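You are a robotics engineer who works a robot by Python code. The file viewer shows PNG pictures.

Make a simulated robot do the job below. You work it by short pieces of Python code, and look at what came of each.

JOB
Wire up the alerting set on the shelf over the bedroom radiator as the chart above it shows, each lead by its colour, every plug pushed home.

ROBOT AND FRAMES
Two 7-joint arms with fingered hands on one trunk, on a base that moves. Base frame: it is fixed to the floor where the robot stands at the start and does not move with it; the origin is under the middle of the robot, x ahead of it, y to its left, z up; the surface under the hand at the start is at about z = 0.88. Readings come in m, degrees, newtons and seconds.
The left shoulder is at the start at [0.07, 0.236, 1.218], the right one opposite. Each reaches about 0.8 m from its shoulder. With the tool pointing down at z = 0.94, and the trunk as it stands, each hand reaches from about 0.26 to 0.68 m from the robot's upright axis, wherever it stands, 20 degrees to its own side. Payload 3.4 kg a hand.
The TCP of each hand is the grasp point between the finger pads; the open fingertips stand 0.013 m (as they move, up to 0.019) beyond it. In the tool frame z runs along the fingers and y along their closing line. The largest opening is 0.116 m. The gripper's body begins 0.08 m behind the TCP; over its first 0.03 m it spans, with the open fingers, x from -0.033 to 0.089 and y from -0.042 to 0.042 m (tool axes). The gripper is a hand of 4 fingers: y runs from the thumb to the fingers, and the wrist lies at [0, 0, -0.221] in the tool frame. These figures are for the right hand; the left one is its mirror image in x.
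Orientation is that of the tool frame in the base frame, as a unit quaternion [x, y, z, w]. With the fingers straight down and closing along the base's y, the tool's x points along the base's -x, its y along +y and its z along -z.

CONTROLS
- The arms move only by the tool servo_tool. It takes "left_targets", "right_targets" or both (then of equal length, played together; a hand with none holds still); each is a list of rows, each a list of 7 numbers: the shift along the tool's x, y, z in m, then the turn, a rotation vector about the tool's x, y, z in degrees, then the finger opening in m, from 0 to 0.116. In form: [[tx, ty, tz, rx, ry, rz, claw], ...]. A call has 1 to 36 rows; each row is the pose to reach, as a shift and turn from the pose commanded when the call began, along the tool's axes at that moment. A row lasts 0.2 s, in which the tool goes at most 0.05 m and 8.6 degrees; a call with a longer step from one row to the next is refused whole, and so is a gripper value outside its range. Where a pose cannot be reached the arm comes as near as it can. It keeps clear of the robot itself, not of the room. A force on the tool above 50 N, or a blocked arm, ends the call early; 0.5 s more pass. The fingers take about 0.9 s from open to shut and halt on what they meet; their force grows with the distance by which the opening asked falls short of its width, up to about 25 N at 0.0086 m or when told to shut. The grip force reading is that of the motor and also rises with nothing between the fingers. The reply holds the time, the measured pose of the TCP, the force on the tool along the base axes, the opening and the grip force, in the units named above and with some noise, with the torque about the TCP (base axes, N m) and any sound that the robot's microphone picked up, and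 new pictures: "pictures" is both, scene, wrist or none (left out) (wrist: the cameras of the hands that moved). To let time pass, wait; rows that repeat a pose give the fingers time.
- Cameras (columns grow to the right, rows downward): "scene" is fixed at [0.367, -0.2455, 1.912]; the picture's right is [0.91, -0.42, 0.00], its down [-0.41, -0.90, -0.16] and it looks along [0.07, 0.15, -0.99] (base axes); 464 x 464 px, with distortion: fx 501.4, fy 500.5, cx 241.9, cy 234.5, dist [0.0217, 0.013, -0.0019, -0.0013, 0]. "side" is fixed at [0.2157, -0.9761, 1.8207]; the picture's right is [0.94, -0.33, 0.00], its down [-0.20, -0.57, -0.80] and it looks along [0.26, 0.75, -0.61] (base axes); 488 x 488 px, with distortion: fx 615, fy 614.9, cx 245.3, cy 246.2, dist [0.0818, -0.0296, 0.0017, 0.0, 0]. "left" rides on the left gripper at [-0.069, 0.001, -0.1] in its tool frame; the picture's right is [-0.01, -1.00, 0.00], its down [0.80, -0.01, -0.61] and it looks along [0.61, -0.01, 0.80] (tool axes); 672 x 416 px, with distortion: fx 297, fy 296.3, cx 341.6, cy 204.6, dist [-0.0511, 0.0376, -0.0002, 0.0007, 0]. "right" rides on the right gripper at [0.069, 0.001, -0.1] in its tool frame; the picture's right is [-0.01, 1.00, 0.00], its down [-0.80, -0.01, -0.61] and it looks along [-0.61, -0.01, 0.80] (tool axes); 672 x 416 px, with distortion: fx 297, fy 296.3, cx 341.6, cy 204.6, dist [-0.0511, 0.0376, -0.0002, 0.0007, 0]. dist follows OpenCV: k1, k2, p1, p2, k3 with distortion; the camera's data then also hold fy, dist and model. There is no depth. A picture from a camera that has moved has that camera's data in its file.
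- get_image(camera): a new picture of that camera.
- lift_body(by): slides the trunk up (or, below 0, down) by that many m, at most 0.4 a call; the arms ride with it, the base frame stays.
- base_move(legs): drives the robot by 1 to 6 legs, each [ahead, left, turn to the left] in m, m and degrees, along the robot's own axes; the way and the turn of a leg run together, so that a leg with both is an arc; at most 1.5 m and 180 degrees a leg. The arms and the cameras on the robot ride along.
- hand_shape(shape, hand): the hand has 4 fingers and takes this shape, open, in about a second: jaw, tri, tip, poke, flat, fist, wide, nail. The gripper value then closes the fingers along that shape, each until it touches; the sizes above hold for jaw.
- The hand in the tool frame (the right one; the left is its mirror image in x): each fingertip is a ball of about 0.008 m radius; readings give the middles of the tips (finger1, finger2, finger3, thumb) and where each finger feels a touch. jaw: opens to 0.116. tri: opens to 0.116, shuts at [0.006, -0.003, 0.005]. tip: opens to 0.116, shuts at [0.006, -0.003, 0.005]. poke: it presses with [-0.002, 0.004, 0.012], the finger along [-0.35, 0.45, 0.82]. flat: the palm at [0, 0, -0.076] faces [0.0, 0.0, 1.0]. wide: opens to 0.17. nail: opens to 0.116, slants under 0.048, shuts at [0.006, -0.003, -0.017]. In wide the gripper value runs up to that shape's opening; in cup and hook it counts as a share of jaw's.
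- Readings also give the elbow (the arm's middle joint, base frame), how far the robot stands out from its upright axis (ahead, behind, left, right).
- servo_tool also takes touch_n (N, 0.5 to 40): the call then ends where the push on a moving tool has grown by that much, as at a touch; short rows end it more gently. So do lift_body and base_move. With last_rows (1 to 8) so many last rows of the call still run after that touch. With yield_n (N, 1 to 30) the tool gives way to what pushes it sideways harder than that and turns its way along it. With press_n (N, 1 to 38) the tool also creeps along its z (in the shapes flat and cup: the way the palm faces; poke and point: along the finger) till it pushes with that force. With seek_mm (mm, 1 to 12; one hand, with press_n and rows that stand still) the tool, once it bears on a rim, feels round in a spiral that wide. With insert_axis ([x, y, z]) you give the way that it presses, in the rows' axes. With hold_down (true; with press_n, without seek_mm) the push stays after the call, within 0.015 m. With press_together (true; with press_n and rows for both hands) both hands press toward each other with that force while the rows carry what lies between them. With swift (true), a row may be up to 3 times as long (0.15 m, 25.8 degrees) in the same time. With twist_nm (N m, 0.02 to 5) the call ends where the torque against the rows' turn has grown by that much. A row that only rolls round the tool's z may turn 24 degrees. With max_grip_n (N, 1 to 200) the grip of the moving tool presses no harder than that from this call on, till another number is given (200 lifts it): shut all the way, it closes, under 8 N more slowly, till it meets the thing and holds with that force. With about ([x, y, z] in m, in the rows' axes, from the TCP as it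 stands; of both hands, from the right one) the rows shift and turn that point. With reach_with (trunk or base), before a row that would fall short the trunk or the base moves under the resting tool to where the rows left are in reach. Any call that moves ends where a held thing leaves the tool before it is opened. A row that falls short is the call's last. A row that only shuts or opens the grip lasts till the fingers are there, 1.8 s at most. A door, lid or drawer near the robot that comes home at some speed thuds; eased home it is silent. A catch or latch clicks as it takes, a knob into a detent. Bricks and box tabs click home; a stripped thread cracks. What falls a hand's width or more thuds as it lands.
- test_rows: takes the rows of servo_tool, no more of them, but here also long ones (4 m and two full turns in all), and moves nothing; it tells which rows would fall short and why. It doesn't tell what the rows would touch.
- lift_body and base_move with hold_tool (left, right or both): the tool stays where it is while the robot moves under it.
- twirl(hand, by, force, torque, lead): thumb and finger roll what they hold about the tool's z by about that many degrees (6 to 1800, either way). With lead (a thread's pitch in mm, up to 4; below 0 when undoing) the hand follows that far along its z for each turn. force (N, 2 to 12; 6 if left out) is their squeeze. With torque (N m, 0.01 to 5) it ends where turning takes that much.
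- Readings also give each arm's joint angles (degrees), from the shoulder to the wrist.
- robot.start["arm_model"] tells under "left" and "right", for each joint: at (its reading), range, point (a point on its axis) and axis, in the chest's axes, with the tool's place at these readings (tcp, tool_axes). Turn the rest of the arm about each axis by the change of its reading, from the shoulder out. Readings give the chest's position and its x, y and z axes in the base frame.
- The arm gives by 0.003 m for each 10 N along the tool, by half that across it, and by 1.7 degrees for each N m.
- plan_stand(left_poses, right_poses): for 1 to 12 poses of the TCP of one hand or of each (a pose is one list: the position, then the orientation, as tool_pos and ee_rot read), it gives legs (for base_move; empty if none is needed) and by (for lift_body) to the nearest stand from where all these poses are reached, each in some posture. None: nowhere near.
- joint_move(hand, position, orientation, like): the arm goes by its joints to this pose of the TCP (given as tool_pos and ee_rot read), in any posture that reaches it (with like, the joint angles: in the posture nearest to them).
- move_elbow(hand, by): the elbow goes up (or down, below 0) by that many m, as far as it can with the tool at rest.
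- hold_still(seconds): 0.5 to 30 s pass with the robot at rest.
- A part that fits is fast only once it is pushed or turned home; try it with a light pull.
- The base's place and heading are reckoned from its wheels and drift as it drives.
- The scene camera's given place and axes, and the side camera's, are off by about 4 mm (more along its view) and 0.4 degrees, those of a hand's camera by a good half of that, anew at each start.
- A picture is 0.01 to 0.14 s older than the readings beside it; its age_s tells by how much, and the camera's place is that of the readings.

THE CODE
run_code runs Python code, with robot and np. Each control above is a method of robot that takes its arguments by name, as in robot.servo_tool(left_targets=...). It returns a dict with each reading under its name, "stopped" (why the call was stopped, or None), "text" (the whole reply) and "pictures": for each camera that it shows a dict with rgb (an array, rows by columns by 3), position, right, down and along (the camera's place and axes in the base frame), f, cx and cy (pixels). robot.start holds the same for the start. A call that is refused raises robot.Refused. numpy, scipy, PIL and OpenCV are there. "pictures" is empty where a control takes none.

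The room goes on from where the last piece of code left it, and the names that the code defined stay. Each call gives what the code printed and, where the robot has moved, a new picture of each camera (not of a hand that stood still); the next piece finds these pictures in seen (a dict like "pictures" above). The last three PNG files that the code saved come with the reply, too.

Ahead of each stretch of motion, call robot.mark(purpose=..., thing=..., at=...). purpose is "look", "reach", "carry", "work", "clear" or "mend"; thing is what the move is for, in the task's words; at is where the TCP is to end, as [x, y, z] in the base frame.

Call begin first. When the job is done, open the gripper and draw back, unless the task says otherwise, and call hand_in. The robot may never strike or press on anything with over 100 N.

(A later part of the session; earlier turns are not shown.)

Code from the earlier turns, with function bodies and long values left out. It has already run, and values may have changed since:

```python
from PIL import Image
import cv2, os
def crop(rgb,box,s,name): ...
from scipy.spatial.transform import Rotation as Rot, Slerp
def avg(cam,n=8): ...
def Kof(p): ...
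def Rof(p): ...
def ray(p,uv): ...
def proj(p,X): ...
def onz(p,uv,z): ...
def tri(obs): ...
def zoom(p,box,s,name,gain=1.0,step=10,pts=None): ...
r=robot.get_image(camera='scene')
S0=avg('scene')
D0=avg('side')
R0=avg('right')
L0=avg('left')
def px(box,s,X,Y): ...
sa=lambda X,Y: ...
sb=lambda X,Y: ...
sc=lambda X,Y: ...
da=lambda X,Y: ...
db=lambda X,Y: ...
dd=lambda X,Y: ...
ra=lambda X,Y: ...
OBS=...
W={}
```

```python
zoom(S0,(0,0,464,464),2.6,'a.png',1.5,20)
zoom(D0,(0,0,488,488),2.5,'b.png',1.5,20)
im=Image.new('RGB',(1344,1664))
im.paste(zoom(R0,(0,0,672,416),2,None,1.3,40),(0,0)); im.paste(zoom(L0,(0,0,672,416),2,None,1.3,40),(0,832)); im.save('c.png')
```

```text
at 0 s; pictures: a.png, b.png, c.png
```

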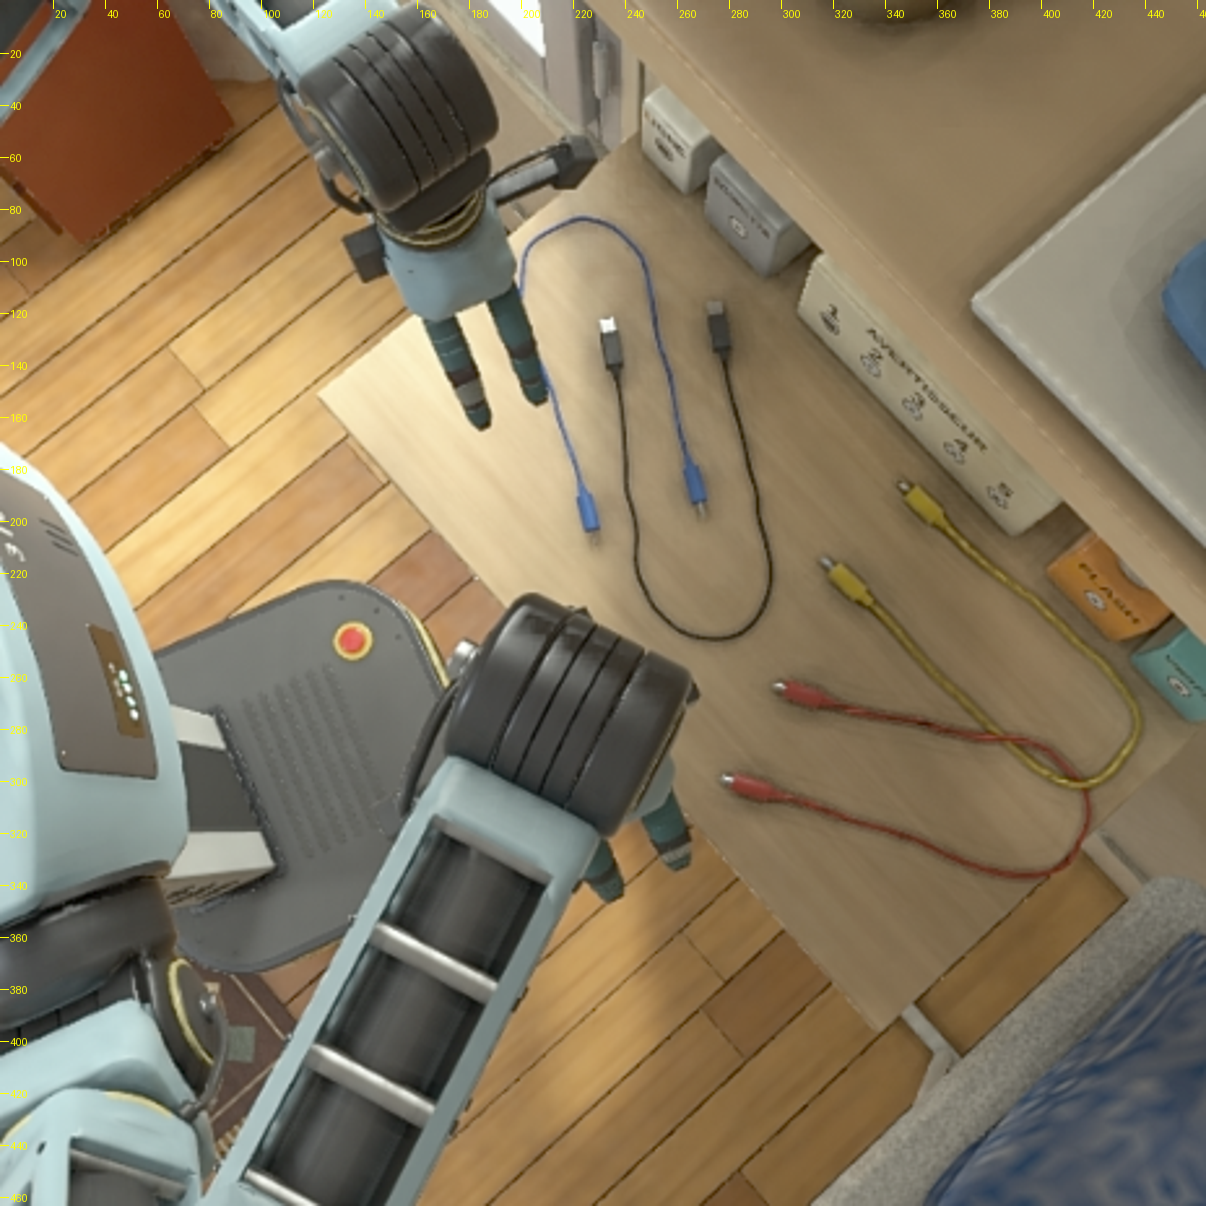

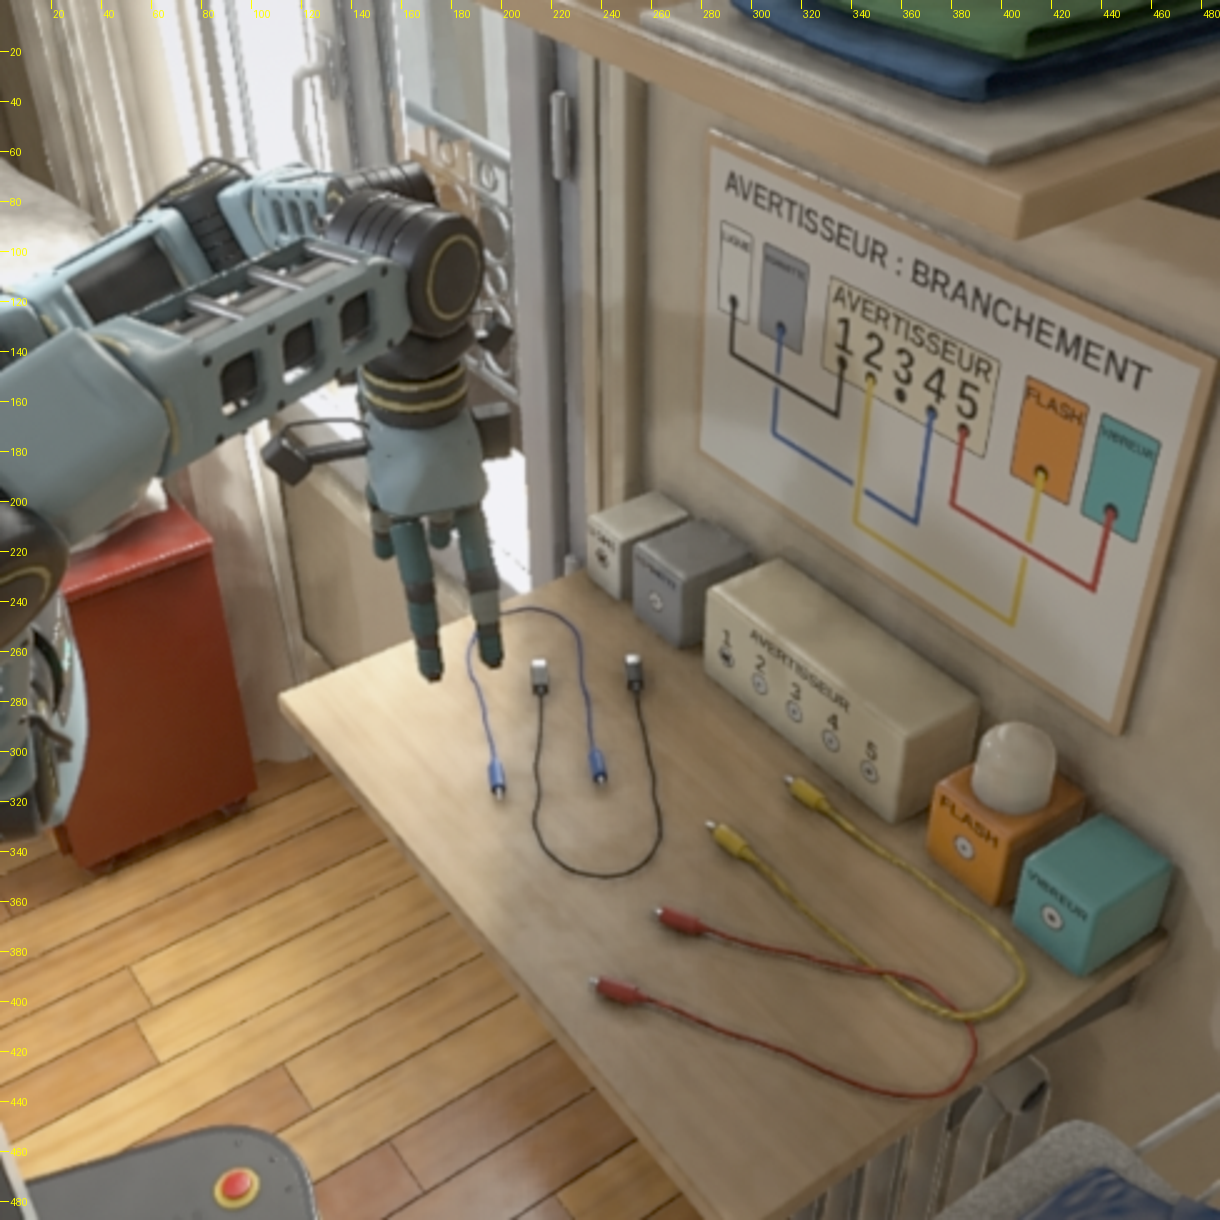

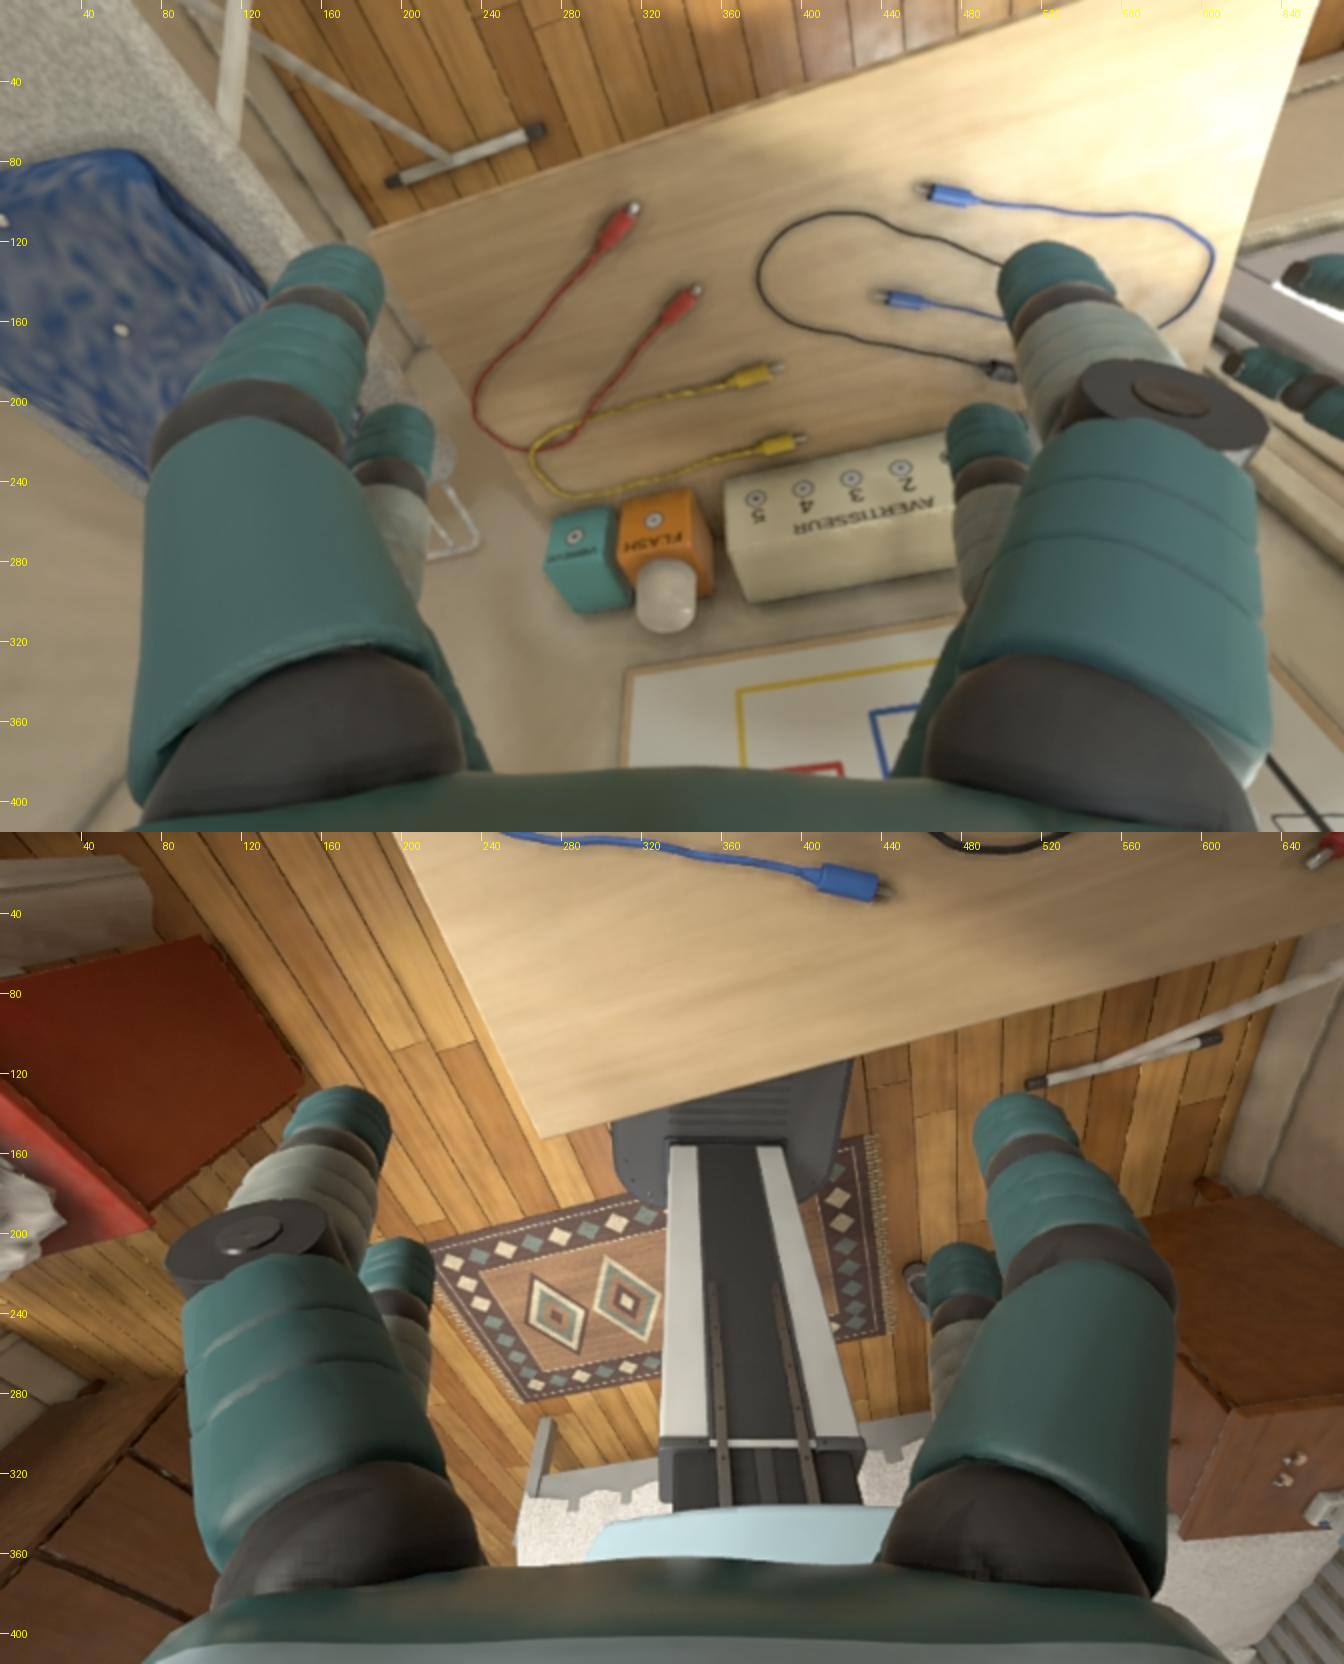

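```python
s2=lambda X,Y:px((0,0),2.6,X,Y); d2=lambda X,Y:px((0,0),2.5,X,Y); r2=lambda X,Y:px((0,0),2,X,Y); l2=lambda X,Y:px((0,0),2,X,Y-832)
PH=np.radians(16.8); Nn=np.array([np.cos(PH),np.sin(PH),0]); Tt=np.array([-np.sin(PH),np.cos(PH),0]); Zz=np.array([0,0,1.])
def nt(X): X=np.array(X); return np.array([X@Nn,X@Tt,X[2]])
for k in W: print(k,nt(W[k]))
c=tri([(S0,s2(318,395)),(D0,d2(279,695)),(L0,l2(541,1137))]); print('shelf FL',c,nt(c[0]))
c=tri([(S0,s2(878,1031)),(R0,r2(367,234))]); print('shelf FR',c,nt(c[0]))
print('shelf BR',nt(onz(D0,d2(1168,930),0.88)))
c=tri([(S0,s2(972,303)),(D0,d2(988,160))]); print('tray corner',c,nt(c[0]))
c=tri([(D0,d2(1120,735)),(R0,r2(627,670))]); print('chart LR',c,nt(c[0]))
# upper shelf: plane through scene edge rays
def plane_hit(p,uvs,q,uv):
    a=ray(p,uvs[0]);b=ray(p,uvs[1]);n=np.cross(a,b);d=ray(q,uv)
    return q['position']+d*((p['position']-q['position'])@n)/(d@n)
for uv in [d2(1018,240),d2(600,55)]:
    print('upper shelf lower edge',nt(plane_hit(S0,[s2(640,60),s2(1200,635)],D0,uv)))
c=tri([(S0,s2(352,641)),(D0,d2(236,1185))]); print('estop',c)
zb=c[0][2]-0.02
for XY in [(330,580),(400,600),(445,670),(240,972),(180,940),(160,655)]: print('base',onz(S0,s2(*XY),zb))
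for uv in [r2(545,128),r2(385,183)]: print('foot',onz(R0,uv,0.015),nt(onz(R0,uv,0.015)))
for uv in [l2(1025,1085),l2(1222,1038)]: print('foot',onz(L0,uv,0.015))
c=tri([(S0,s2(1165,880)),(D0,d2(1085,1122))]); print('iron board corner',c,nt(c[0]))
print(nt(onz(S0,s2(810,1200),c[0][2])),onz(S0,s2(810,1200),c[0][2]))
for nm,o in {'hub top FL':[(D0,da(748,365))],}.items(): pass
def onn(p,uv,nv):
    d=ray(p,uv); return p['position']+d*(nv-p['position']@Nn)/(d@Nn)
for nm,uv in {'hubTL':da(748,365),'hubTR':db(470,100),'flashTL':db(560,255),'flashTR':db(785,400),'vibTL':db(825,485),'vibTR':db(1040,630),'sonTR':da(668,325),'ligTR':da(465,215),'hubBR':db(425,370)}.items(): print(nm,nt(onn(D0,uv,0.664)))
print('dome top',nt(onn(D0,db(800,90),0.70)))
```

```text
LIGNE [0.6633 0.0457 0.9233]
SON [ 0.6638 -0.0435  0.9218]
1 [ 0.6624 -0.1537  0.925 ]
2 [ 0.6675 -0.1942  0.9157]
3 [ 0.6677 -0.2425  0.9152]
4 [ 0.668  -0.2908  0.9148]
5 [ 0.6674 -0.3396  0.9153]
FLASH [ 0.6665 -0.45    0.9158]
VIB [ 0.666  -0.5405  0.9164]
y1 [ 0.6308 -0.3047  0.8826]
y2 [ 0.5403 -0.3096  0.8837]
r1 [ 0.4514 -0.3521  0.8826]
r2 [ 0.3706 -0.3796  0.8827]
b1 [ 0.5027 -0.1677  0.8839]
b2 [ 0.4212 -0.1281  0.8854]
k1 [ 0.6019 -0.0925  0.8937]
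k2 [ 0.5268 -0.0441  0.8911]
shelf FL (array([0.2811, 0.1803, 0.8825]), [array([-0.3, -0.8]), array([-1. , -0.4]), array([ 1.8, -1.8])]) [0.3212 0.0914 0.8825]
shelf FR (array([ 0.4745, -0.4724,  0.8526]), [array([-0.4,  0.9]), array([1. , 0.8])]) [ 0.3177 -0.5894  0.8526]
shelf BR [ 0.765  -0.5825  0.88  ]
tray corner (array([ 0.6454, -0.16  ,  1.4564]), [array([95.9, -5.3]), array([-59.4,  11.4])]) [ 0.5716 -0.3397  1.4564]
chart LR (array([ 0.8735, -0.2625,  1.0275]), [array([-0.4,  1.1]), array([0.4, 1.1])]) [ 0.7603 -0.5037  1.0275]
upper shelf lower edge [ 0.4375 -0.5873  1.5444]
upper shelf lower edge [ 0.4359 -0.2787  1.5456]
estop (array([0.144 , 0.1147, 0.2566]), [array([ 0.8, -0.2]), array([-1.,  0.])])
base [0.144  0.2059 0.2366]
base [0.2163 0.1433 0.2366]
base [0.2328 0.0345 0.2366]
base [-0.1479 -0.206   0.2366]
base [-0.2008 -0.1386  0.2366]
base [-0.0924  0.2061  0.2366]
foot [ 0.5631 -0.4926  0.015 ] [ 0.3967 -0.6343  0.015 ]
foot [ 0.6695 -0.8639  0.015 ] [ 0.3912 -1.0205  0.015 ]
foot [-0.0315 -0.672   0.015 ]
foot [ 0.0755 -1.0471  0.015 ]
iron board corner (array([ 0.736 , -0.4614,  0.8728]), [array([ 4.4, -0.5]), array([-4.7,  1.2])]) [ 0.5713 -0.6545  0.8728]
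[ 0.1969 -0.6385  0.8728] [ 0.373  -0.5543  0.8728]
hubTL [ 0.664  -0.1258  0.9862]
hubTR [ 0.664  -0.3796  0.9923]
flashTL [ 0.664  -0.4175  0.9646]
flashTR [ 0.664  -0.4945  0.9735]
vibTL [ 0.664  -0.5111  0.9569]
vibTR [ 0.664  -0.5776  0.9635]
sonTR [ 0.664  -0.0889  0.9788]
ligTR [0.664  0.0117 0.9619]
hubBR [ 0.664  -0.378   0.8897]
dome top [ 0.7    -0.4551  1.0315]
at 0 s; pictures: none, as the robot has not moved
```

```python
robot.mark(purpose="reach",thing="yellow lead's plug",at=[0.607,-0.140,0.89])
r=robot.hand_shape(shape='tip',hand='right'); print(r['text'])
p=avg('right',3); zoom(p,(0,0,672,416),2,'a.png',1.3,40)
p=avg('side',4); zoom(p,(90,120,250,290),6,'b.png',1.5,20)
```

```text
time_s: 0.9
left_tool_pos: [0.4024, 0.0864, 1.1542]
left_ee_rot: [0.0, 1.0, 0.0, -0.001]
left_contact_force: [-0.3, -0.2, 0.1]
left_torque: [-0.01, 0.0, 0.02]
left_opening: 0.1161
left_grip_force: 0.0
left_shape: jaw
left_fingertips: [[-0.0184, 0.0659, 0.0047], [0.0189, 0.0656, 0.0054], [0.019, -0.066, 0.0049], [-0.0191, -0.0666, 0.0054]]
left_joint angles: [100.6, 32.4, -73.4, 105.8, -74.6, 108.6, -12.7]
left_elbow: [0.3094, 0.3593, 1.2728]
right_tool_pos: [0.3609, -0.1998, 1.2443]
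right_ee_rot: [0.002, 1.0, 0.0, 0.001]
right_contact_force: [-0.2, -0.1, -0.2]
right_torque: [0.01, -0.02, 0.01]
right_opening: 0.1157
right_grip_force: 0.1
right_shape: tip
right_fingertips: [[0.0187, 0.0663, 0.0051], [-0.0191, 0.066, 0.0045], [-0.0187, -0.0659, 0.005], [0.0189, -0.0654, 0.0053]]
right_joint angles: [-3.9, 145.8, 33.8, 109.2, -30.3, 88.1, 128.5]
right_elbow: [0.1111, -0.3767, 1.4508]
trunk travel left (down, up): [-0.725, 0.215]
robot x, y, heading: [-0.0009, 0.0038, 0.0]
stands out: [0.498, 0.263, 0.425, 0.452]
chest position: [0.0019, -0.0006, 1.2185]
chest axes: [[1.0, 0.0, -0.0022], [0.0, 1.0, 0.0003], [0.0022, -0.0003, 1.0]]
at 1 s; pictures: scene, side, a.png, b.png
```

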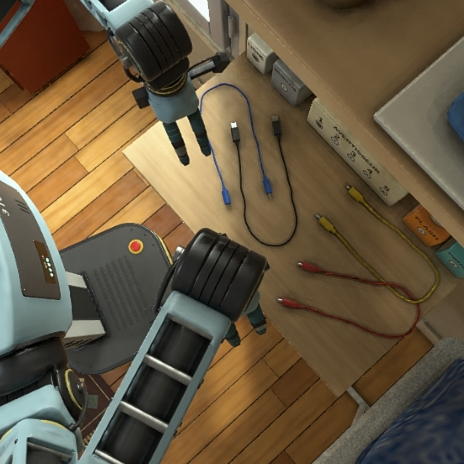

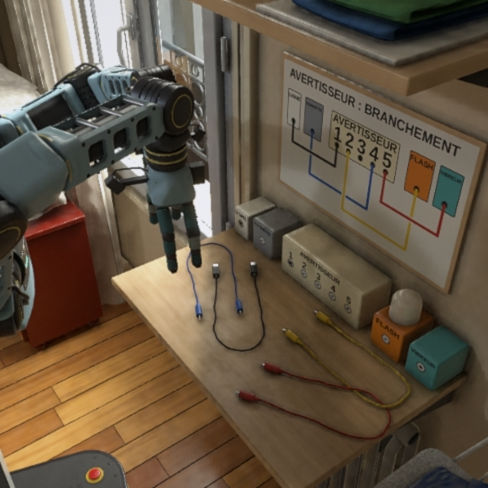

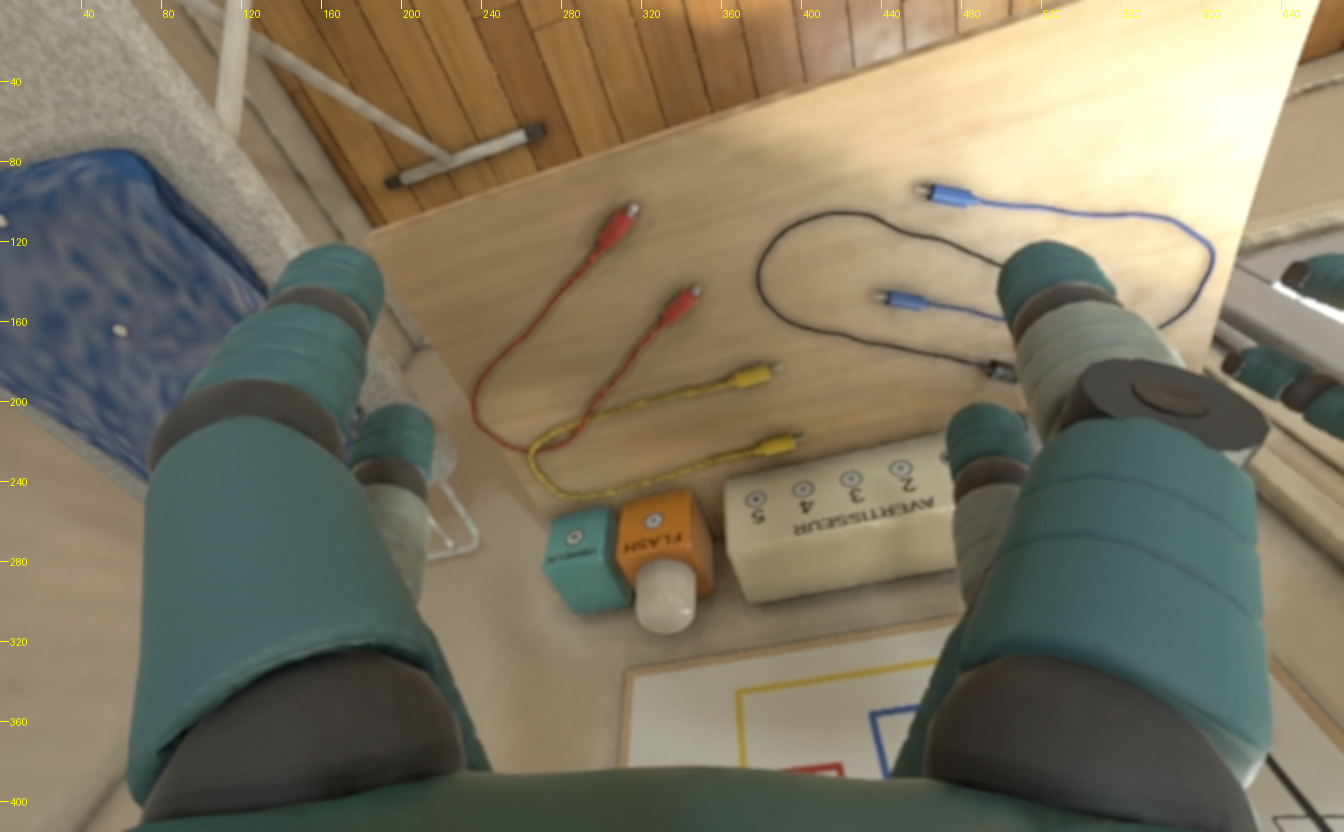

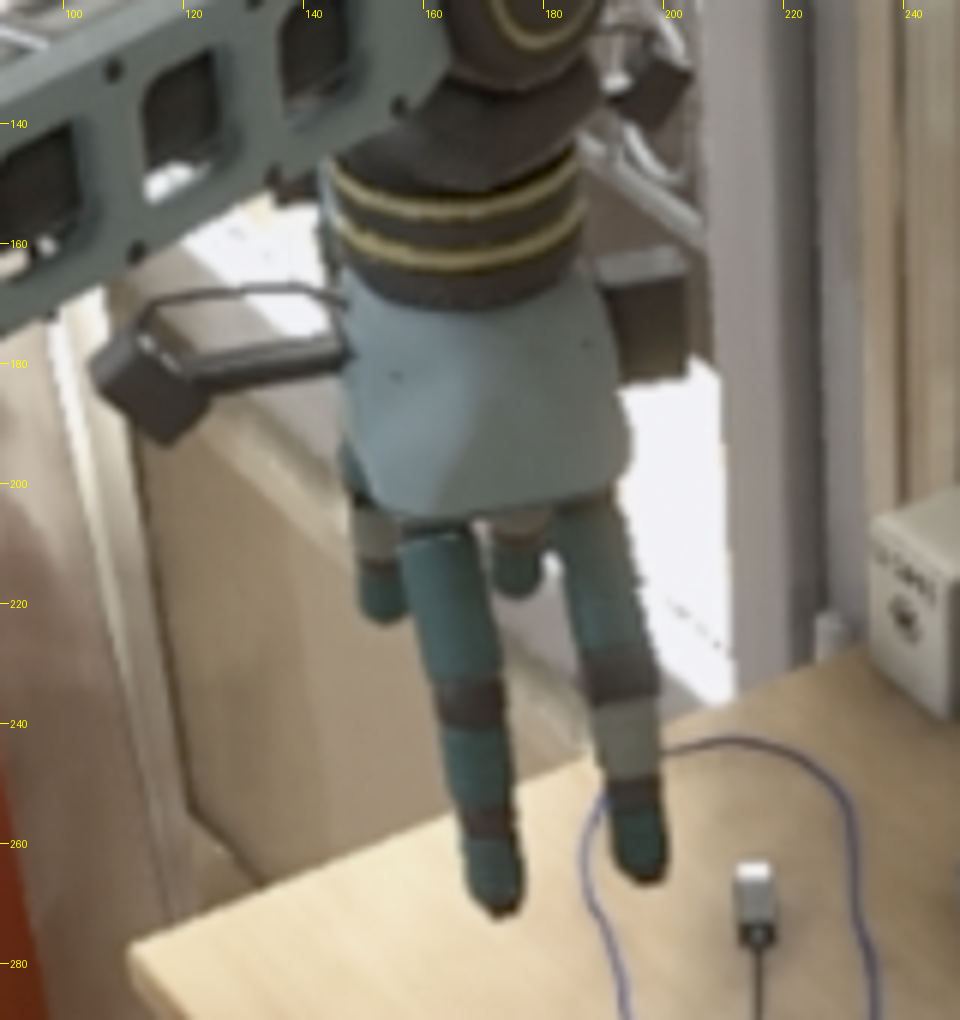

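```python
from scipy.optimize import least_squares
AM=robot.start['arm_model']
def rodr(a,th):
    K=np.array([[0,-a[2],a[1]],[a[2],0,-a[0]],[-a[1],a[0],0]]); return np.eye(3)+np.sin(th)*K+(1-np.cos(th))*K@K
def fk(h,q,full=False):
    m=AM[h];R=np.eye(3);t=np.zeros(3);pts=[];axs=[]
    for i in range(7):
        a=np.array(m['axis'][i]);a=a/np.linalg.norm(a);p=np.array(m['point'][i])
        pts.append(R@p+t);axs.append(R@a)
        Ri=rodr(a,np.radians(q[i]-m['at'][i]));t=R@(p-Ri@p)+t;R=R@Ri
    P=R@np.array(m['tcp'])+t;Rt=R@np.array(m['tool_axes']).T
    return (P,Rt,np.array(pts),np.array(axs)) if full else (P,Rt)
def ik(h,P,R,q0,it=60,wmid=0.05):
    rg=np.array(AM[h]['range']);q=np.array(q0,float);mid=rg.mean(1);hw=(rg[:,1]-rg[:,0])/2
    for i in range(it):
        p,Rt,pts,axs=fk(h,q,True)
        e=np.r_[P-p,0.2*Rot.from_matrix(R@Rt.T).as_rotvec()]
        J=np.vstack([np.cross(axs,p-pts).T,0.2*axs.T])
        Ji=J.T@np.linalg.inv(J@J.T+1e-4*np.eye(6))
        u=(q-mid)/hw; g=-wmid*u**5*4
        dq=Ji@e+(np.eye(7)-Ji@J)@g*(i<it-5)
        dq*=min(1,0.3/np.abs(dq).max()) if np.abs(dq).max()>0 else 1
        q=np.clip(q+np.degrees(dq),rg[:,0],rg[:,1])
    return q,np.linalg.norm(e),np.min(np.minimum(q-rg[:,0],rg[:,1]-q))
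def Rz(d): return Rot.from_euler('z',d,degrees=True).as_matrix()
def Rtool(h,head,tilt):
    # head: heading of the plug's pin (deg, base frame); tilt: fingers lean toward the pin
    f=np.array([np.cos(np.radians(head)),np.sin(np.radians(head)),0]);c,s=np.cos(np.radians(tilt)),np.sin(np.radians(tilt))
    z=-Zz*c+f*s; x=-(f*c+Zz*s)
    if h=='left': x=-x
    return np.column_stack([x,np.cross(z,x),z])
def wnt(n,t,z): return n*Nn+t*Tt+z*Zz
# headings from the scene picture
def hd(a,b,z=0.887):
    A=onz(S0,a,z);B=onz(S0,b,z);return np.degrees(np.arctan2(*(B-A)[[1,0]])),np.linalg.norm(B-A)
HD={'y1':hd(sb(455,520),sb(378,447)),'y2':hd(sb(233,740),sb(157,668)),'r1':hd(sc(868,820),sc(766,785)),'r2':hd(sc(718,1088),sc(617,1055)),
'b1':hd(sc(492,148),sc(518,249)),'b2':hd(sc(185,232),sc(209,329)),'k1':hd(sa(543,918),sa(525,810)),'k2':hd(sa(212,970),sa(195,863))}
print(HD)
def evalstand(h,keys,n,t,hdg,zc,tilt,verbose=False):
    o=wnt(n,t,zc);Rb=Rz(16.8+hdg);out=[]
    for k in keys:
        if k in HD: P=W[k].copy();P[2]=0.893;R=Rtool(h,HD[k][0],tilt)
        else: P=W[k]-0.02*Nn;P[2]=0.92;R=Rtool(h,16.8,tilt)
        q0=[40,50,60,90,0,70,60] if h=='right' else [40,50,-60,90,0,70,-60]
        q,e,m=ik(h,Rb.T@(P-o),Rb.T@R,q0);out.append((k,round(e,3),round(m)))
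        if verbose: print(k,q.round(),round(e,4),round(m), (Rb@fk(h,q,True)[2][3]+o).round(2))
    return out
for tilt in [0,25]:
    print('tilt',tilt)
    evalstand('right',['y1','y2','r1','r2','k1','k2','2','FLASH','5','VIB','1','LIGNE'],0.13,-0.2,0,1.2185,tilt,True)
    evalstand('left',['b1','b2','k1','k2','4','SON','1','LIGNE'],0.13,-0.2,0,1.2185,tilt,True)
```

```text
{'y1': (np.float64(109.86116930044234), np.float64(0.02954993780354421)), 'y2': (np.float64(110.44766472369449), np.float64(0.028897345562500187)), 'r1': (np.float64(136.02852197630935), np.float64(0.02930337765655072)), 'r2': (np.float64(137.13405808979974), np.float64(0.028573897772151684)), 'b1': (np.float64(-101.19810142437547), np.float64(0.03004343718234619)), 'b2': (np.float64(-100.99507408502731), np.float64(0.02867415545325429)), 'k1': (np.float64(73.63582321096477), np.float64(0.030662277690033983)), 'k2': (np.float64(73.9248765342119), np.float64(0.030274467372841878))}
tilt 0
y1 [ 79.  29. -93.  85. -99.  81.  54.] 0.0 34 [ 0.58 -0.39  1.17]
y2 [  76.   39.  -94.  110. -104.   82.   68.] 0.0 33 [ 0.57 -0.44  1.16]
r1 [  66.   55.  -88.  132. -112.   86.   49.] 0.0 12 [ 0.53 -0.51  1.15]
r2 [  44.   67.  -75.  144. -123.   91.   50.] 0.0382 0 [ 0.48 -0.56  1.13]
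k1 [ 79. -11. -95.  54. -97.  81.  99.] 0.0 12 [ 0.54 -0.21  1.17]
k2 [ 78. -16. -97.  63. -99.  82. 113.] 0.0 7 [ 0.52 -0.19  1.16]
2 [ 41. -23. -10.  66. 164. 112. 111.] 0.0558 0 [ 0.46 -0.2   1.05]
FLASH [ 40. -23.  28.  88. 140. 113.  63.] 0.0157 0 [ 0.47 -0.22  1.04]
5 [ 35. -23.   8.  84. 152. 115.  84.] 0.0228 0 [ 0.45 -0.21  1.03]
VIB [ 58. -23.  58.  84. 121. 102.  43.] 0.0314 0 [ 0.51 -0.21  1.09]
1 [ 43. -23. -13.  60. 164. 110. 116.] 0.0935 0 [ 0.47 -0.2   1.06]
LIGNE [  73.  -23.  -18.    2.  -29.  115. -104.] 0.66 0 [ 0.52 -0.18  1.17]
b1 [  84.   25. -103.  109. -100.   77.   58.] 0.0 35 [0.4  0.25 1.19]
b2 [  81.   35. -104.  130. -108.   80.   70.] 0.0 14 [0.37 0.29 1.18]
k1 [  84.   32. -101.   94.  -96.   76. -150.] 0.0 22 [0.38 0.28 1.19]
k2 [  82.   48. -101.  116. -102.   77. -143.] 0.0 28 [0.32 0.33 1.19]
4 [ 79. -15. -87.  40.  78. -86. -35.] 0.0 8 [0.45 0.07 1.17]
SON [ 82.  36. -93.  86.  84. -82. -39.] 0.0 33 [0.37 0.29 1.18]
1 [ 82.  17. -92.  76.  84. -83. -31.] 0.0 32 [0.42 0.22 1.18]
LIGNE [ 86.  48. -98.  89. -92.  79. 131.] 0.0 36 [0.32 0.33 1.2 ]
tilt 25
y1 [ 58.  39. -68.  87. -94.  73.  38.] 0.0 42 [ 0.55 -0.45  1.11]
y2 [  46.   51.  -61.  112. -101.   73.   48.] 0.0 32 [ 0.51 -0.51  1.09]
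r1 [ 38.  62. -58. 123. -94.  79.  23.] 0.0 21 [ 0.48 -0.55  1.11]
r2 [  5.  75. -33. 140. -97.  75.  21.] 0.0 4 [ 0.42 -0.6   1.14]
k1 [  68.   11.  -87.   87. -120.   64.  112.] 0.0 34 [ 0.57 -0.31  1.12]
k2 [  67.    4.  -91.   94. -128.   68.  126.] 0.0 27 [ 0.55 -0.28  1.11]
2 [  63.   15.  -78.   92. -140.   88.  163.] 0.0 9 [ 0.56 -0.33  1.1 ]
FLASH [  40.   56.  -50.  113. -133.   79.  137.] 0.0 31 [ 0.5  -0.53  1.1 ]
5 [  53.   40.  -65.  109. -138.   85.  150.] 0.0 22 [ 0.54 -0.46  1.09]
VIB [  29.   65.  -36.  109. -125.   72.  124.] 0.0 35 [ 0.46 -0.57  1.12]
1 [  65.    7.  -80.   86. -139.   88.  165.] 0.0 7 [ 0.56 -0.29  1.11]
LIGNE [  75.  -23.  -93.   21. -124.   73.  160.] 0.1371 0 [ 0.5  -0.17  1.16]
b1 [ 70.  39. -90. 107. -88.  67.  36.] 0.0 37 [0.34 0.3  1.14]
b2 [ 61.  53. -86. 128. -97.  67.  43.] 0.0 16 [0.28 0.33 1.13]
k1 [  19.  -12.  -28.   96.  -29. -114.  -16.] 0.0 1 [0.3  0.06 0.98]
k2 [  -2.  -14.  -24.  119.  -42. -112.  -29.] 0.0 3 [0.22 0.02 0.96]
4 [ 66.  -3. -80.  75.  40. -87. -16.] 0.0 20 [0.43 0.12 1.11]
SON [ 55.  44. -68. 111.  44. -83. -29.] 0.0 32 [0.3  0.31 1.11]
1 [ 61.  25. -76. 101.  41. -88. -19.] 0.0 27 [0.37 0.24 1.1 ]
LIGNE [ 48.  58. -59. 113.  49. -76. -39.] 0.0 31 [0.24 0.34 1.12]
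at 1 s; pictures: none, as the robot has not moved
```

```python
def evalstand(h,keys,n,t,hdg,zc,tilt,verbose=False):
    o=wnt(n,t,zc);Rb=Rz(16.8+hdg);out=[]
    for k in keys:
        if k in HD: P=W[k].copy();P[2]=0.893;R=Rtool(h,HD[k][0],tilt);j7=60
        else: P=W[k]-0.02*Nn;P[2]=0.92;R=Rtool(h,16.8,tilt);j7=140
        q,e,m=ik(h,Rb.T@(P-o),Rb.T@R,[65,45,-70,100,-110,80,j7]);out.append((k,round(e,3),round(m)))
        if verbose: print('  ',k,q.round(),round(e,4),round(m), nt(Rb@fk(h,q,True)[2][3]+o).round(2))
    return out
for tilt in [0,20]:
  for st in [(0.13,-0.03,0),(0.12,0.0,-16.8),(0.13,0.05,0),(0.13,0.0,-8)]:
    print('A tilt',tilt,st); evalstand('right',['k1','k2','1','LIGNE'],*st,1.2185,tilt,True)
  for st in [(0.10,-0.22,0),(0.10,-0.26,0)]:
    print('B tilt',tilt,st); evalstand('right',['y1','y2','r1','r2','2','FLASH','5','VIB'],*st,1.2185,tilt,True); evalstand('left',['b1','b2','4','SON'],*st,1.2185,tilt,True)
```

```text
A tilt 0 (0.13, -0.03, 0)
   k1 [ 82.  24. -98.  89. -98.  79.  99.] 0.0 36 [ 0.46 -0.35  1.18]
   k2 [  82.   20. -100.  101. -100.   79.  115.] 0.0 36 [ 0.46 -0.33  1.18]
   1 [ 83.  31. -94.  85. -95.  82. 144.] 0.0 28 [ 0.44 -0.38  1.19]
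   LIGNE [ 82.  -9. -95.  49. -93.  83. 148.] 0.0 14 [ 0.46 -0.19  1.18]
A tilt 0 (0.12, 0.0, -16.8)
   k1 [ 81.   0. -98.  64. -95.  79.  82.] 0.0 23 [ 0.38 -0.3   1.17]
   k2 [  82.    2. -100.   84.  -96.   79.   99.] 0.0 25 [ 0.38 -0.3   1.18]
   1 [ 84.   2. -96.  54. -92.  82. 126.] 0.0 25 [ 0.38 -0.31  1.19]
   LIGNE [ 80. -23. -88.   2. -98.  82. 112.] 0.2316 0 [ 0.38 -0.19  1.18]
A tilt 0 (0.13, 0.05, 0)
   k1 [ 80.  38. -95.  96. -99.  79.  92.] 0.0 36 [ 0.43 -0.33  1.17]
   k2 [  79.   37.  -97.  111. -103.   80.  109.] 0.0 33 [ 0.43 -0.33  1.17]
   1 [ 81.  43. -92.  89. -96.  82. 136.] 0.0 33 [ 0.41 -0.35  1.19]
   LIGNE [ 84.   9. -96.  69. -93.  82. 150.] 0.0 22 [ 0.47 -0.2   1.19]
A tilt 0 (0.13, 0.0, -8)
   k1 [ 82.  16. -98.  82. -96.  79.  91.] 0.0 36 [ 0.42 -0.33  1.18]
   k2 [  83.   15. -101.   97.  -99.   78.  108.] 0.0 37 [ 0.42 -0.32  1.18]
   1 [ 84.  21. -96.  75. -93.  81. 136.] 0.0 34 [ 0.41 -0.35  1.19]
   LIGNE [ 81. -19. -94.  38. -94.  83. 139.] 0.0 4 [ 0.42 -0.16  1.18]
B tilt 0 (0.1, -0.22, 0)
   y1 [ 81.  21. -96.  73. -95.  79.  50.] 0.0 36 [ 0.43 -0.53  1.18]
   y2 [  81.   32.  -98.  100. -100.   79.   66.] 0.0 36 [ 0.41 -0.58  1.18]
   r1 [  77.   48.  -98.  125. -107.   81.   49.] 0.0 19 [ 0.37 -0.64  1.17]
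   r2 [  68.   60.  -96.  143. -116.   84.   55.] 0.0 1 [ 0.32 -0.68  1.16]
   2 [ 83.  -4. -94.  47. -93.  82. 141.] 0.0 19 [ 0.44 -0.41  1.18]
   FLASH [ 82.  40. -92.  78. -94.  82. 128.] 0.0 33 [ 0.39 -0.61  1.19]
   5 [ 84.  25. -94.  72. -93.  81. 138.] 0.0 34 [ 0.43 -0.54  1.19]
   VIB [ 80.  50. -89.  75. -94.  82. 116.] 0.0 33 [ 0.36 -0.65  1.19]
   b1 [  83.   28. -101.  105. -100.   78.   51.] 0.0 37 [0.42 0.12 1.18]
   b2 [  80.   40. -102.  127. -107.   81.   62.] 0.0 17 [0.39 0.17 1.17]
   4 [ 81. -19. -92.  25. -94.  83. 135.] 0.0 4 [ 0.41 -0.1   1.18]
   SON [ 83.  34. -93.  77. -94.  82. 134.] 0.0 33 [0.41 0.14 1.19]
B tilt 0 (0.1, -0.26, 0)
   y1 [ 81.  13. -97.  67. -94.  79.  52.] 0.0 36 [ 0.44 -0.53  1.18]
   y2 [ 82.  25. -99.  96. -98.  78.  69.] 0.0 37 [ 0.42 -0.58  1.18]
   r1 [  80.   39. -100.  121. -105.   80.   55.] 0.0 23 [ 0.39 -0.65  1.17]
   r2 [  75.   48. -102.  139. -114.   83.   63.] 0.0 5 [ 0.36 -0.68  1.16]
   2 [ 82. -16. -92.  30. -94.  83. 136.] 0.0 7 [ 0.42 -0.39  1.18]
   FLASH [ 83.  35. -93.  77. -94.  82. 132.] 0.0 33 [ 0.41 -0.63  1.19]
   5 [ 84.  18. -95.  68. -93.  81. 141.] 0.0 31 [ 0.43 -0.55  1.19]
   VIB [ 81.  46. -91.  77. -94.  82. 121.] 0.0 33 [ 0.38 -0.67  1.19]
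   b1 [  81.   36.  -99.  110. -102.   79.   48.] 0.0 34 [0.4  0.11 1.18]
   b2 [  76.   49.  -98.  131. -109.   82.   56.] 0.0 13 [0.36 0.17 1.17]
   4 [ 83.  -5. -94.  45. -93.  82. 140.] 0.0 18 [ 0.43 -0.08  1.18]
   SON [ 82.  39. -92.  79. -94.  82. 130.] 0.0 33 [0.4  0.13 1.19]
A tilt 20 (0.13, -0.03, 0)
   k1 [  67.   40.  -85.  105. -112.   66.   99.] 0.0 39 [ 0.41 -0.42  1.13]
   k2 [  65.   36.  -87.  118. -122.   71.  116.] 0.0 26 [ 0.41 -0.4   1.12]
   1 [  63.   38.  -75.  105. -129.   85.  154.] 0.0 18 [ 0.41 -0.41  1.12]
   LIGNE [  72.    0.  -85.   75. -128.   85.  165.] 0.0 7 [ 0.46 -0.24  1.14]
A tilt 20 (0.12, 0.0, -16.8)
   k1 [  73.   17.  -90.   84. -103.   64.   83.] 0.0 40 [ 0.35 -0.37  1.14]
   k2 [  72.   18.  -93.  101. -112.   66.  101.] 0.0 41 [ 0.34 -0.38  1.13]
   1 [  75.   17.  -88.   84. -120.   74.  143.] 0.0 29 [ 0.35 -0.37  1.15]
   LIGNE [  77.  -21.  -93.   52. -117.   74.  151.] 0.0 2 [ 0.38 -0.19  1.16]
A tilt 20 (0.13, 0.05, 0)
   k1 [  62.   53.  -79.  109. -108.   65.   88.] 0.0 35 [ 0.37 -0.39  1.14]
   k2 [  58.   52.  -80.  124. -119.   68.  105.] 0.0 20 [ 0.36 -0.39  1.12]
   1 [  61.   52.  -72.  109. -125.   79.  146.] 0.0 26 [ 0.37 -0.38  1.13]
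   LIGNE [  67.   16.  -80.   91. -131.   87.  162.] 0.0 10 [ 0.45 -0.23  1.12]
A tilt 20 (0.13, 0.0, -8)
   k1 [  70.   32.  -87.   98. -108.   65.   91.] 0.0 46 [ 0.38 -0.4   1.14]
   k2 [  68.   31.  -89.  113. -118.   68.  108.] 0.0 31 [ 0.38 -0.39  1.13]
   1 [  69.   32.  -81.   98. -125.   80.  148.] 0.0 24 [ 0.38 -0.39  1.13]
   LIGNE [  74.   -5.  -88.   71. -124.   81.  160.] 0.0 12 [ 0.43 -0.23  1.15]
B tilt 20 (0.1, -0.22, 0)
   y1 [ 72.  32. -84.  77. -89.  70.  39.] 0.0 45 [ 0.4  -0.57  1.14]
   y2 [ 67.  45. -83. 104. -96.  69.  52.] 0.0 40 [ 0.37 -0.63  1.14]
   r1 [ 62.  57. -82. 119. -93.  74.  29.] 0.0 25 [ 0.32 -0.67  1.14]
   r2 [ 50.  71. -76. 136. -98.  72.  31.] 0.0 8 [ 0.26 -0.71  1.15]
   2 [  73.    8.  -85.   76. -125.   81.  159.] 0.0 13 [ 0.43 -0.46  1.14]
   FLASH [  66.   52.  -75.  101. -121.   75.  140.] 0.0 32 [ 0.34 -0.65  1.15]
   5 [  68.   34.  -78.   96. -125.   81.  151.] 0.0 21 [ 0.39 -0.59  1.13]
   VIB [  64.   63.  -73.   98. -114.   69.  127.] 0.0 45 [ 0.3  -0.69  1.16]
   b1 [ 70.  38. -87. 103. -91.  72.  34.] 0.0 41 [0.39 0.16 1.14]
   b2 [ 62.  53. -84. 124. -98.  72.  41.] 0.0 20 [0.34 0.22 1.13]
   4 [  76.   -2.  -88.   66. -123.   79.  160.] 0.0 12 [ 0.43 -0.02  1.15]
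   SON [  66.   44.  -76.  100. -124.   78.  146.] 0.0 26 [0.37 0.19 1.14]
B tilt 20 (0.1, -0.26, 0)
   y1 [ 72.  25. -85.  74. -90.  69.  42.] 0.0 46 [ 0.42 -0.59  1.14]
   y2 [ 68.  38. -85. 101. -97.  68.  57.] 0.0 43 [ 0.38 -0.64  1.14]
   r1 [ 65.  50. -85. 117. -94.  73.  35.] 0.0 27 [ 0.35 -0.69  1.14]
   r2 [  55.   62.  -81.  135. -101.   73.   39.] 0.0 9 [ 0.29 -0.73  1.14]
   2 [  75.   -1.  -87.   67. -123.   80.  160.] 0.0 12 [ 0.43 -0.46  1.15]
   FLASH [  66.   46.  -76.  100. -123.   77.  144.] 0.0 28 [ 0.36 -0.67  1.14]
   5 [  69.   27.  -80.   92. -126.   82.  154.] 0.0 18 [ 0.41 -0.6   1.13]
   VIB [  65.   58.  -74.  100. -117.   71.  133.] 0.0 39 [ 0.32 -0.71  1.15]
   b1 [ 69.  45. -86. 105. -90.  73.  29.] 0.0 39 [0.37 0.15 1.14]
   b2 [ 59.  61. -81. 126. -96.  73.  34.] 0.0 18 [0.31 0.2  1.14]
   4 [  74.    7.  -85.   75. -125.   81.  159.] 0.0 13 [ 0.43 -0.02  1.14]
   SON [  66.   50.  -76.  101. -122.   76.  141.] 0.0 31 [0.35 0.17 1.14]
at 1 s; pictures: none, as the robot has not moved
```

```python
from scipy.interpolate import CubicSpline, PchipInterpolator
ST={'r':r}
def pose(h,r=None):
    r=r or ST['r']; return np.array(r[h+'_tool_pos']),Rot.from_quat(r[h+'_ee_rot']).as_matrix()
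def mkrows(h,wps,n=None,v=0.035,w=6.5,start=None,ease=True):
    # wps: list of (P,R,opening); smooth path through them
    P0,R0_=start if start is not None else pose(h)
    o0=ST.get(h+'_open',ST['r'][h+'_opening'])
    Ps=[P0]+[np.array(a[0],float) for a in wps];Rs=[R0_]+[a[1] for a in wps];Os=[min(o0,0.116)]+[a[2] for a in wps]
    d=[max(np.linalg.norm(Ps[i+1]-Ps[i])/v,np.degrees(Rot.from_matrix(Rs[i].T@Rs[i+1]).magnitude())/w,0.3) for i in range(len(wps))]
    s=np.r_[0,np.cumsum(d)]
    N=n or int(np.ceil(s[-1]*1.15))+1
    u=np.arange(1,N+1)/N
    if ease: u=u-0.22*np.sin(2*np.pi*u)/(2*np.pi)*1.0
    ss=np.clip(u*s[-1],0,s[-1])
    Pp=PchipInterpolator(s,np.array(Ps))(ss);Oo=PchipInterpolator(s,np.array(Os))(ss)
    Rr=Slerp(s,Rot.from_matrix(Rs))(ss)
    rows=[]
    for i in range(N):
        rv=np.degrees(Rot.from_matrix(R0_.T@Rr[i].as_matrix()).as_rotvec())
        rows.append([*map(float,R0_.T@(Pp[i]-P0)),*map(float,rv),float(np.clip(Oo[i],0,0.116))])
    return rows
def brief(r,h='right'):
    P,R=pose(h,r);f=-R[:,0] if h=='right' else R[:,0]
    print('t',r['time_s'],'stopped',r['stopped'],'| nt',nt(P),'head',round(np.degrees(np.arctan2(f[1],f[0])),1),'tilt',round(np.degrees(np.arcsin(f[2])),1),'roll',round(np.degrees(np.arcsin(R[2,1])),1),
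      'F(nt)',nt(r[h+'_contact_force']).round(1),'T',r[h+'_torque'],'open',r[h+'_opening'],'grip',r[h+'_grip_force'])
    print('   tips',r[h+'_fingertips'],'q',r[h+'_joint angles'],'elbow',nt(r[h+'_elbow']).round(2))
    known=('time_s','left_','right_','trunk','robot x','stands','chest')
    for l in r['text'].split('\n'):
        if not l.startswith(known) or any(a in l for a in ['touch','mean','feel']): print('   >',l)
def servo(h,rows,**kw):
    r=robot.servo_tool(**{h+'_targets':rows},**kw);ST['r']=r;ST[h+'_open']=rows[-1][6];brief(r,h);return r
print('cabinet',nt(onz(S0,s2(235,122),0.03)),nt(onz(S0,s2(80,245),0.03)))
rr=mkrows('right',[([0.455,-0.15,1.03],Rtool('right',57,0),0.045)],n=15)
lr=mkrows('left',[([0.43,0.24,1.06],Rtool('left',-90,0),0.116)],n=15)
print(robot.test_rows(left_targets=lr,right_targets=rr)['text'])
```

```text
cabinet [0.5382 0.8689 0.03  ] [0.235  0.8669 0.03  ]
every row is in reach
left fingertips at the last pose, as now bent (base frame): [[0.363, 0.26, 1.055], [0.363, 0.222, 1.055], [0.495, 0.222, 1.055], [0.495, 0.26, 1.055]]
right fingertips at the last pose, as now bent (base frame): [[0.387, -0.129, 1.026], [0.408, -0.097, 1.026], [0.519, -0.169, 1.026], [0.498, -0.201, 1.026]]
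at 1 s; pictures: scene, side
```

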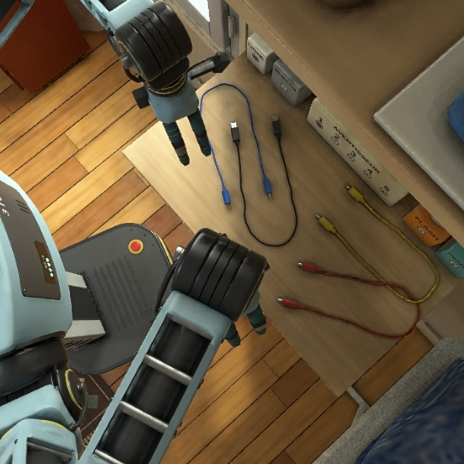

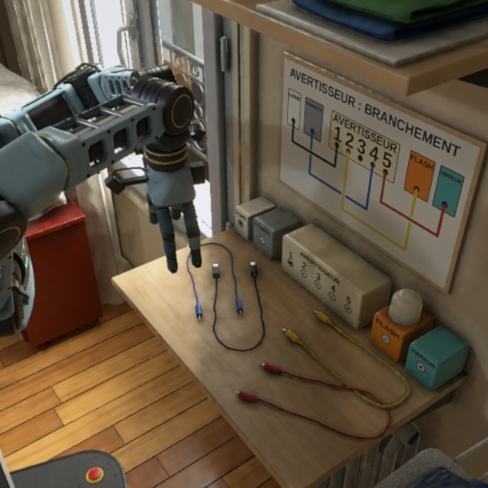

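```python
robot.mark(purpose="reach",thing="black lead's plug",at=[0.455,-0.15,1.03])
r=robot.servo_tool(left_targets=lr,right_targets=rr);ST['r']=r;ST['right_open']=0.045
brief(r,'right');brief(r,'left');print(r['chest position'])
R1=avg('right',4);L1=avg('left',4)
zoom(R1,(0,0,672,416),2,'a.png',1.3,40);zoom(L1,(0,0,672,416),2,'b.png',1.3,40)
```

```text
t 5.3 stopped None | nt [ 0.3905 -0.2739  1.0316] head 57.2 tilt 0.2 roll -0.1 F(nt) [ 0.3 -0.2 -0.1] T [-0.03, 0.01, -0.03] open 0.0449 grip 0.1
   tips [[0.0188, 0.0308, 0.0056], [-0.019, 0.0309, 0.0051], [-0.0187, -0.0302, 0.0044], [0.0203, -0.0308, 0.0046]] q [-51.1, 145.6, 50.0, 107.0, -62.8, 68.1, 88.8] elbow [ 0.15 -0.43  1.36]
   > left joints allow a turn about the tool's z of: [220.0, -120.0]
   > right joints allow a turn about the tool's z of: [80.0, -260.0]
t 5.3 stopped None | nt [0.4816 0.1067 1.0602] head -90.0 tilt 0.1 roll -0.1 F(nt) [ 0.8  0.7 -0.1] T [-0.01, -0.01, -0.01] open 0.1161 grip 0.0
   tips [[-0.0184, 0.0659, 0.0047], [0.0189, 0.0656, 0.0054], [0.019, -0.066, 0.0049], [-0.0191, -0.0666, 0.0054]] q [102.1, 61.9, -92.2, 114.4, -81.5, 95.3, 52.9] elbow [0.34 0.38 1.25]
   > left joints allow a turn about the tool's z of: [220.0, -120.0]
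   > right joints allow a turn about the tool's z of: [80.0, -260.0]
[0.0041, -0.0007, 1.2184]
at 5 s; pictures: scene, right, left, side, a.png, b.png
```

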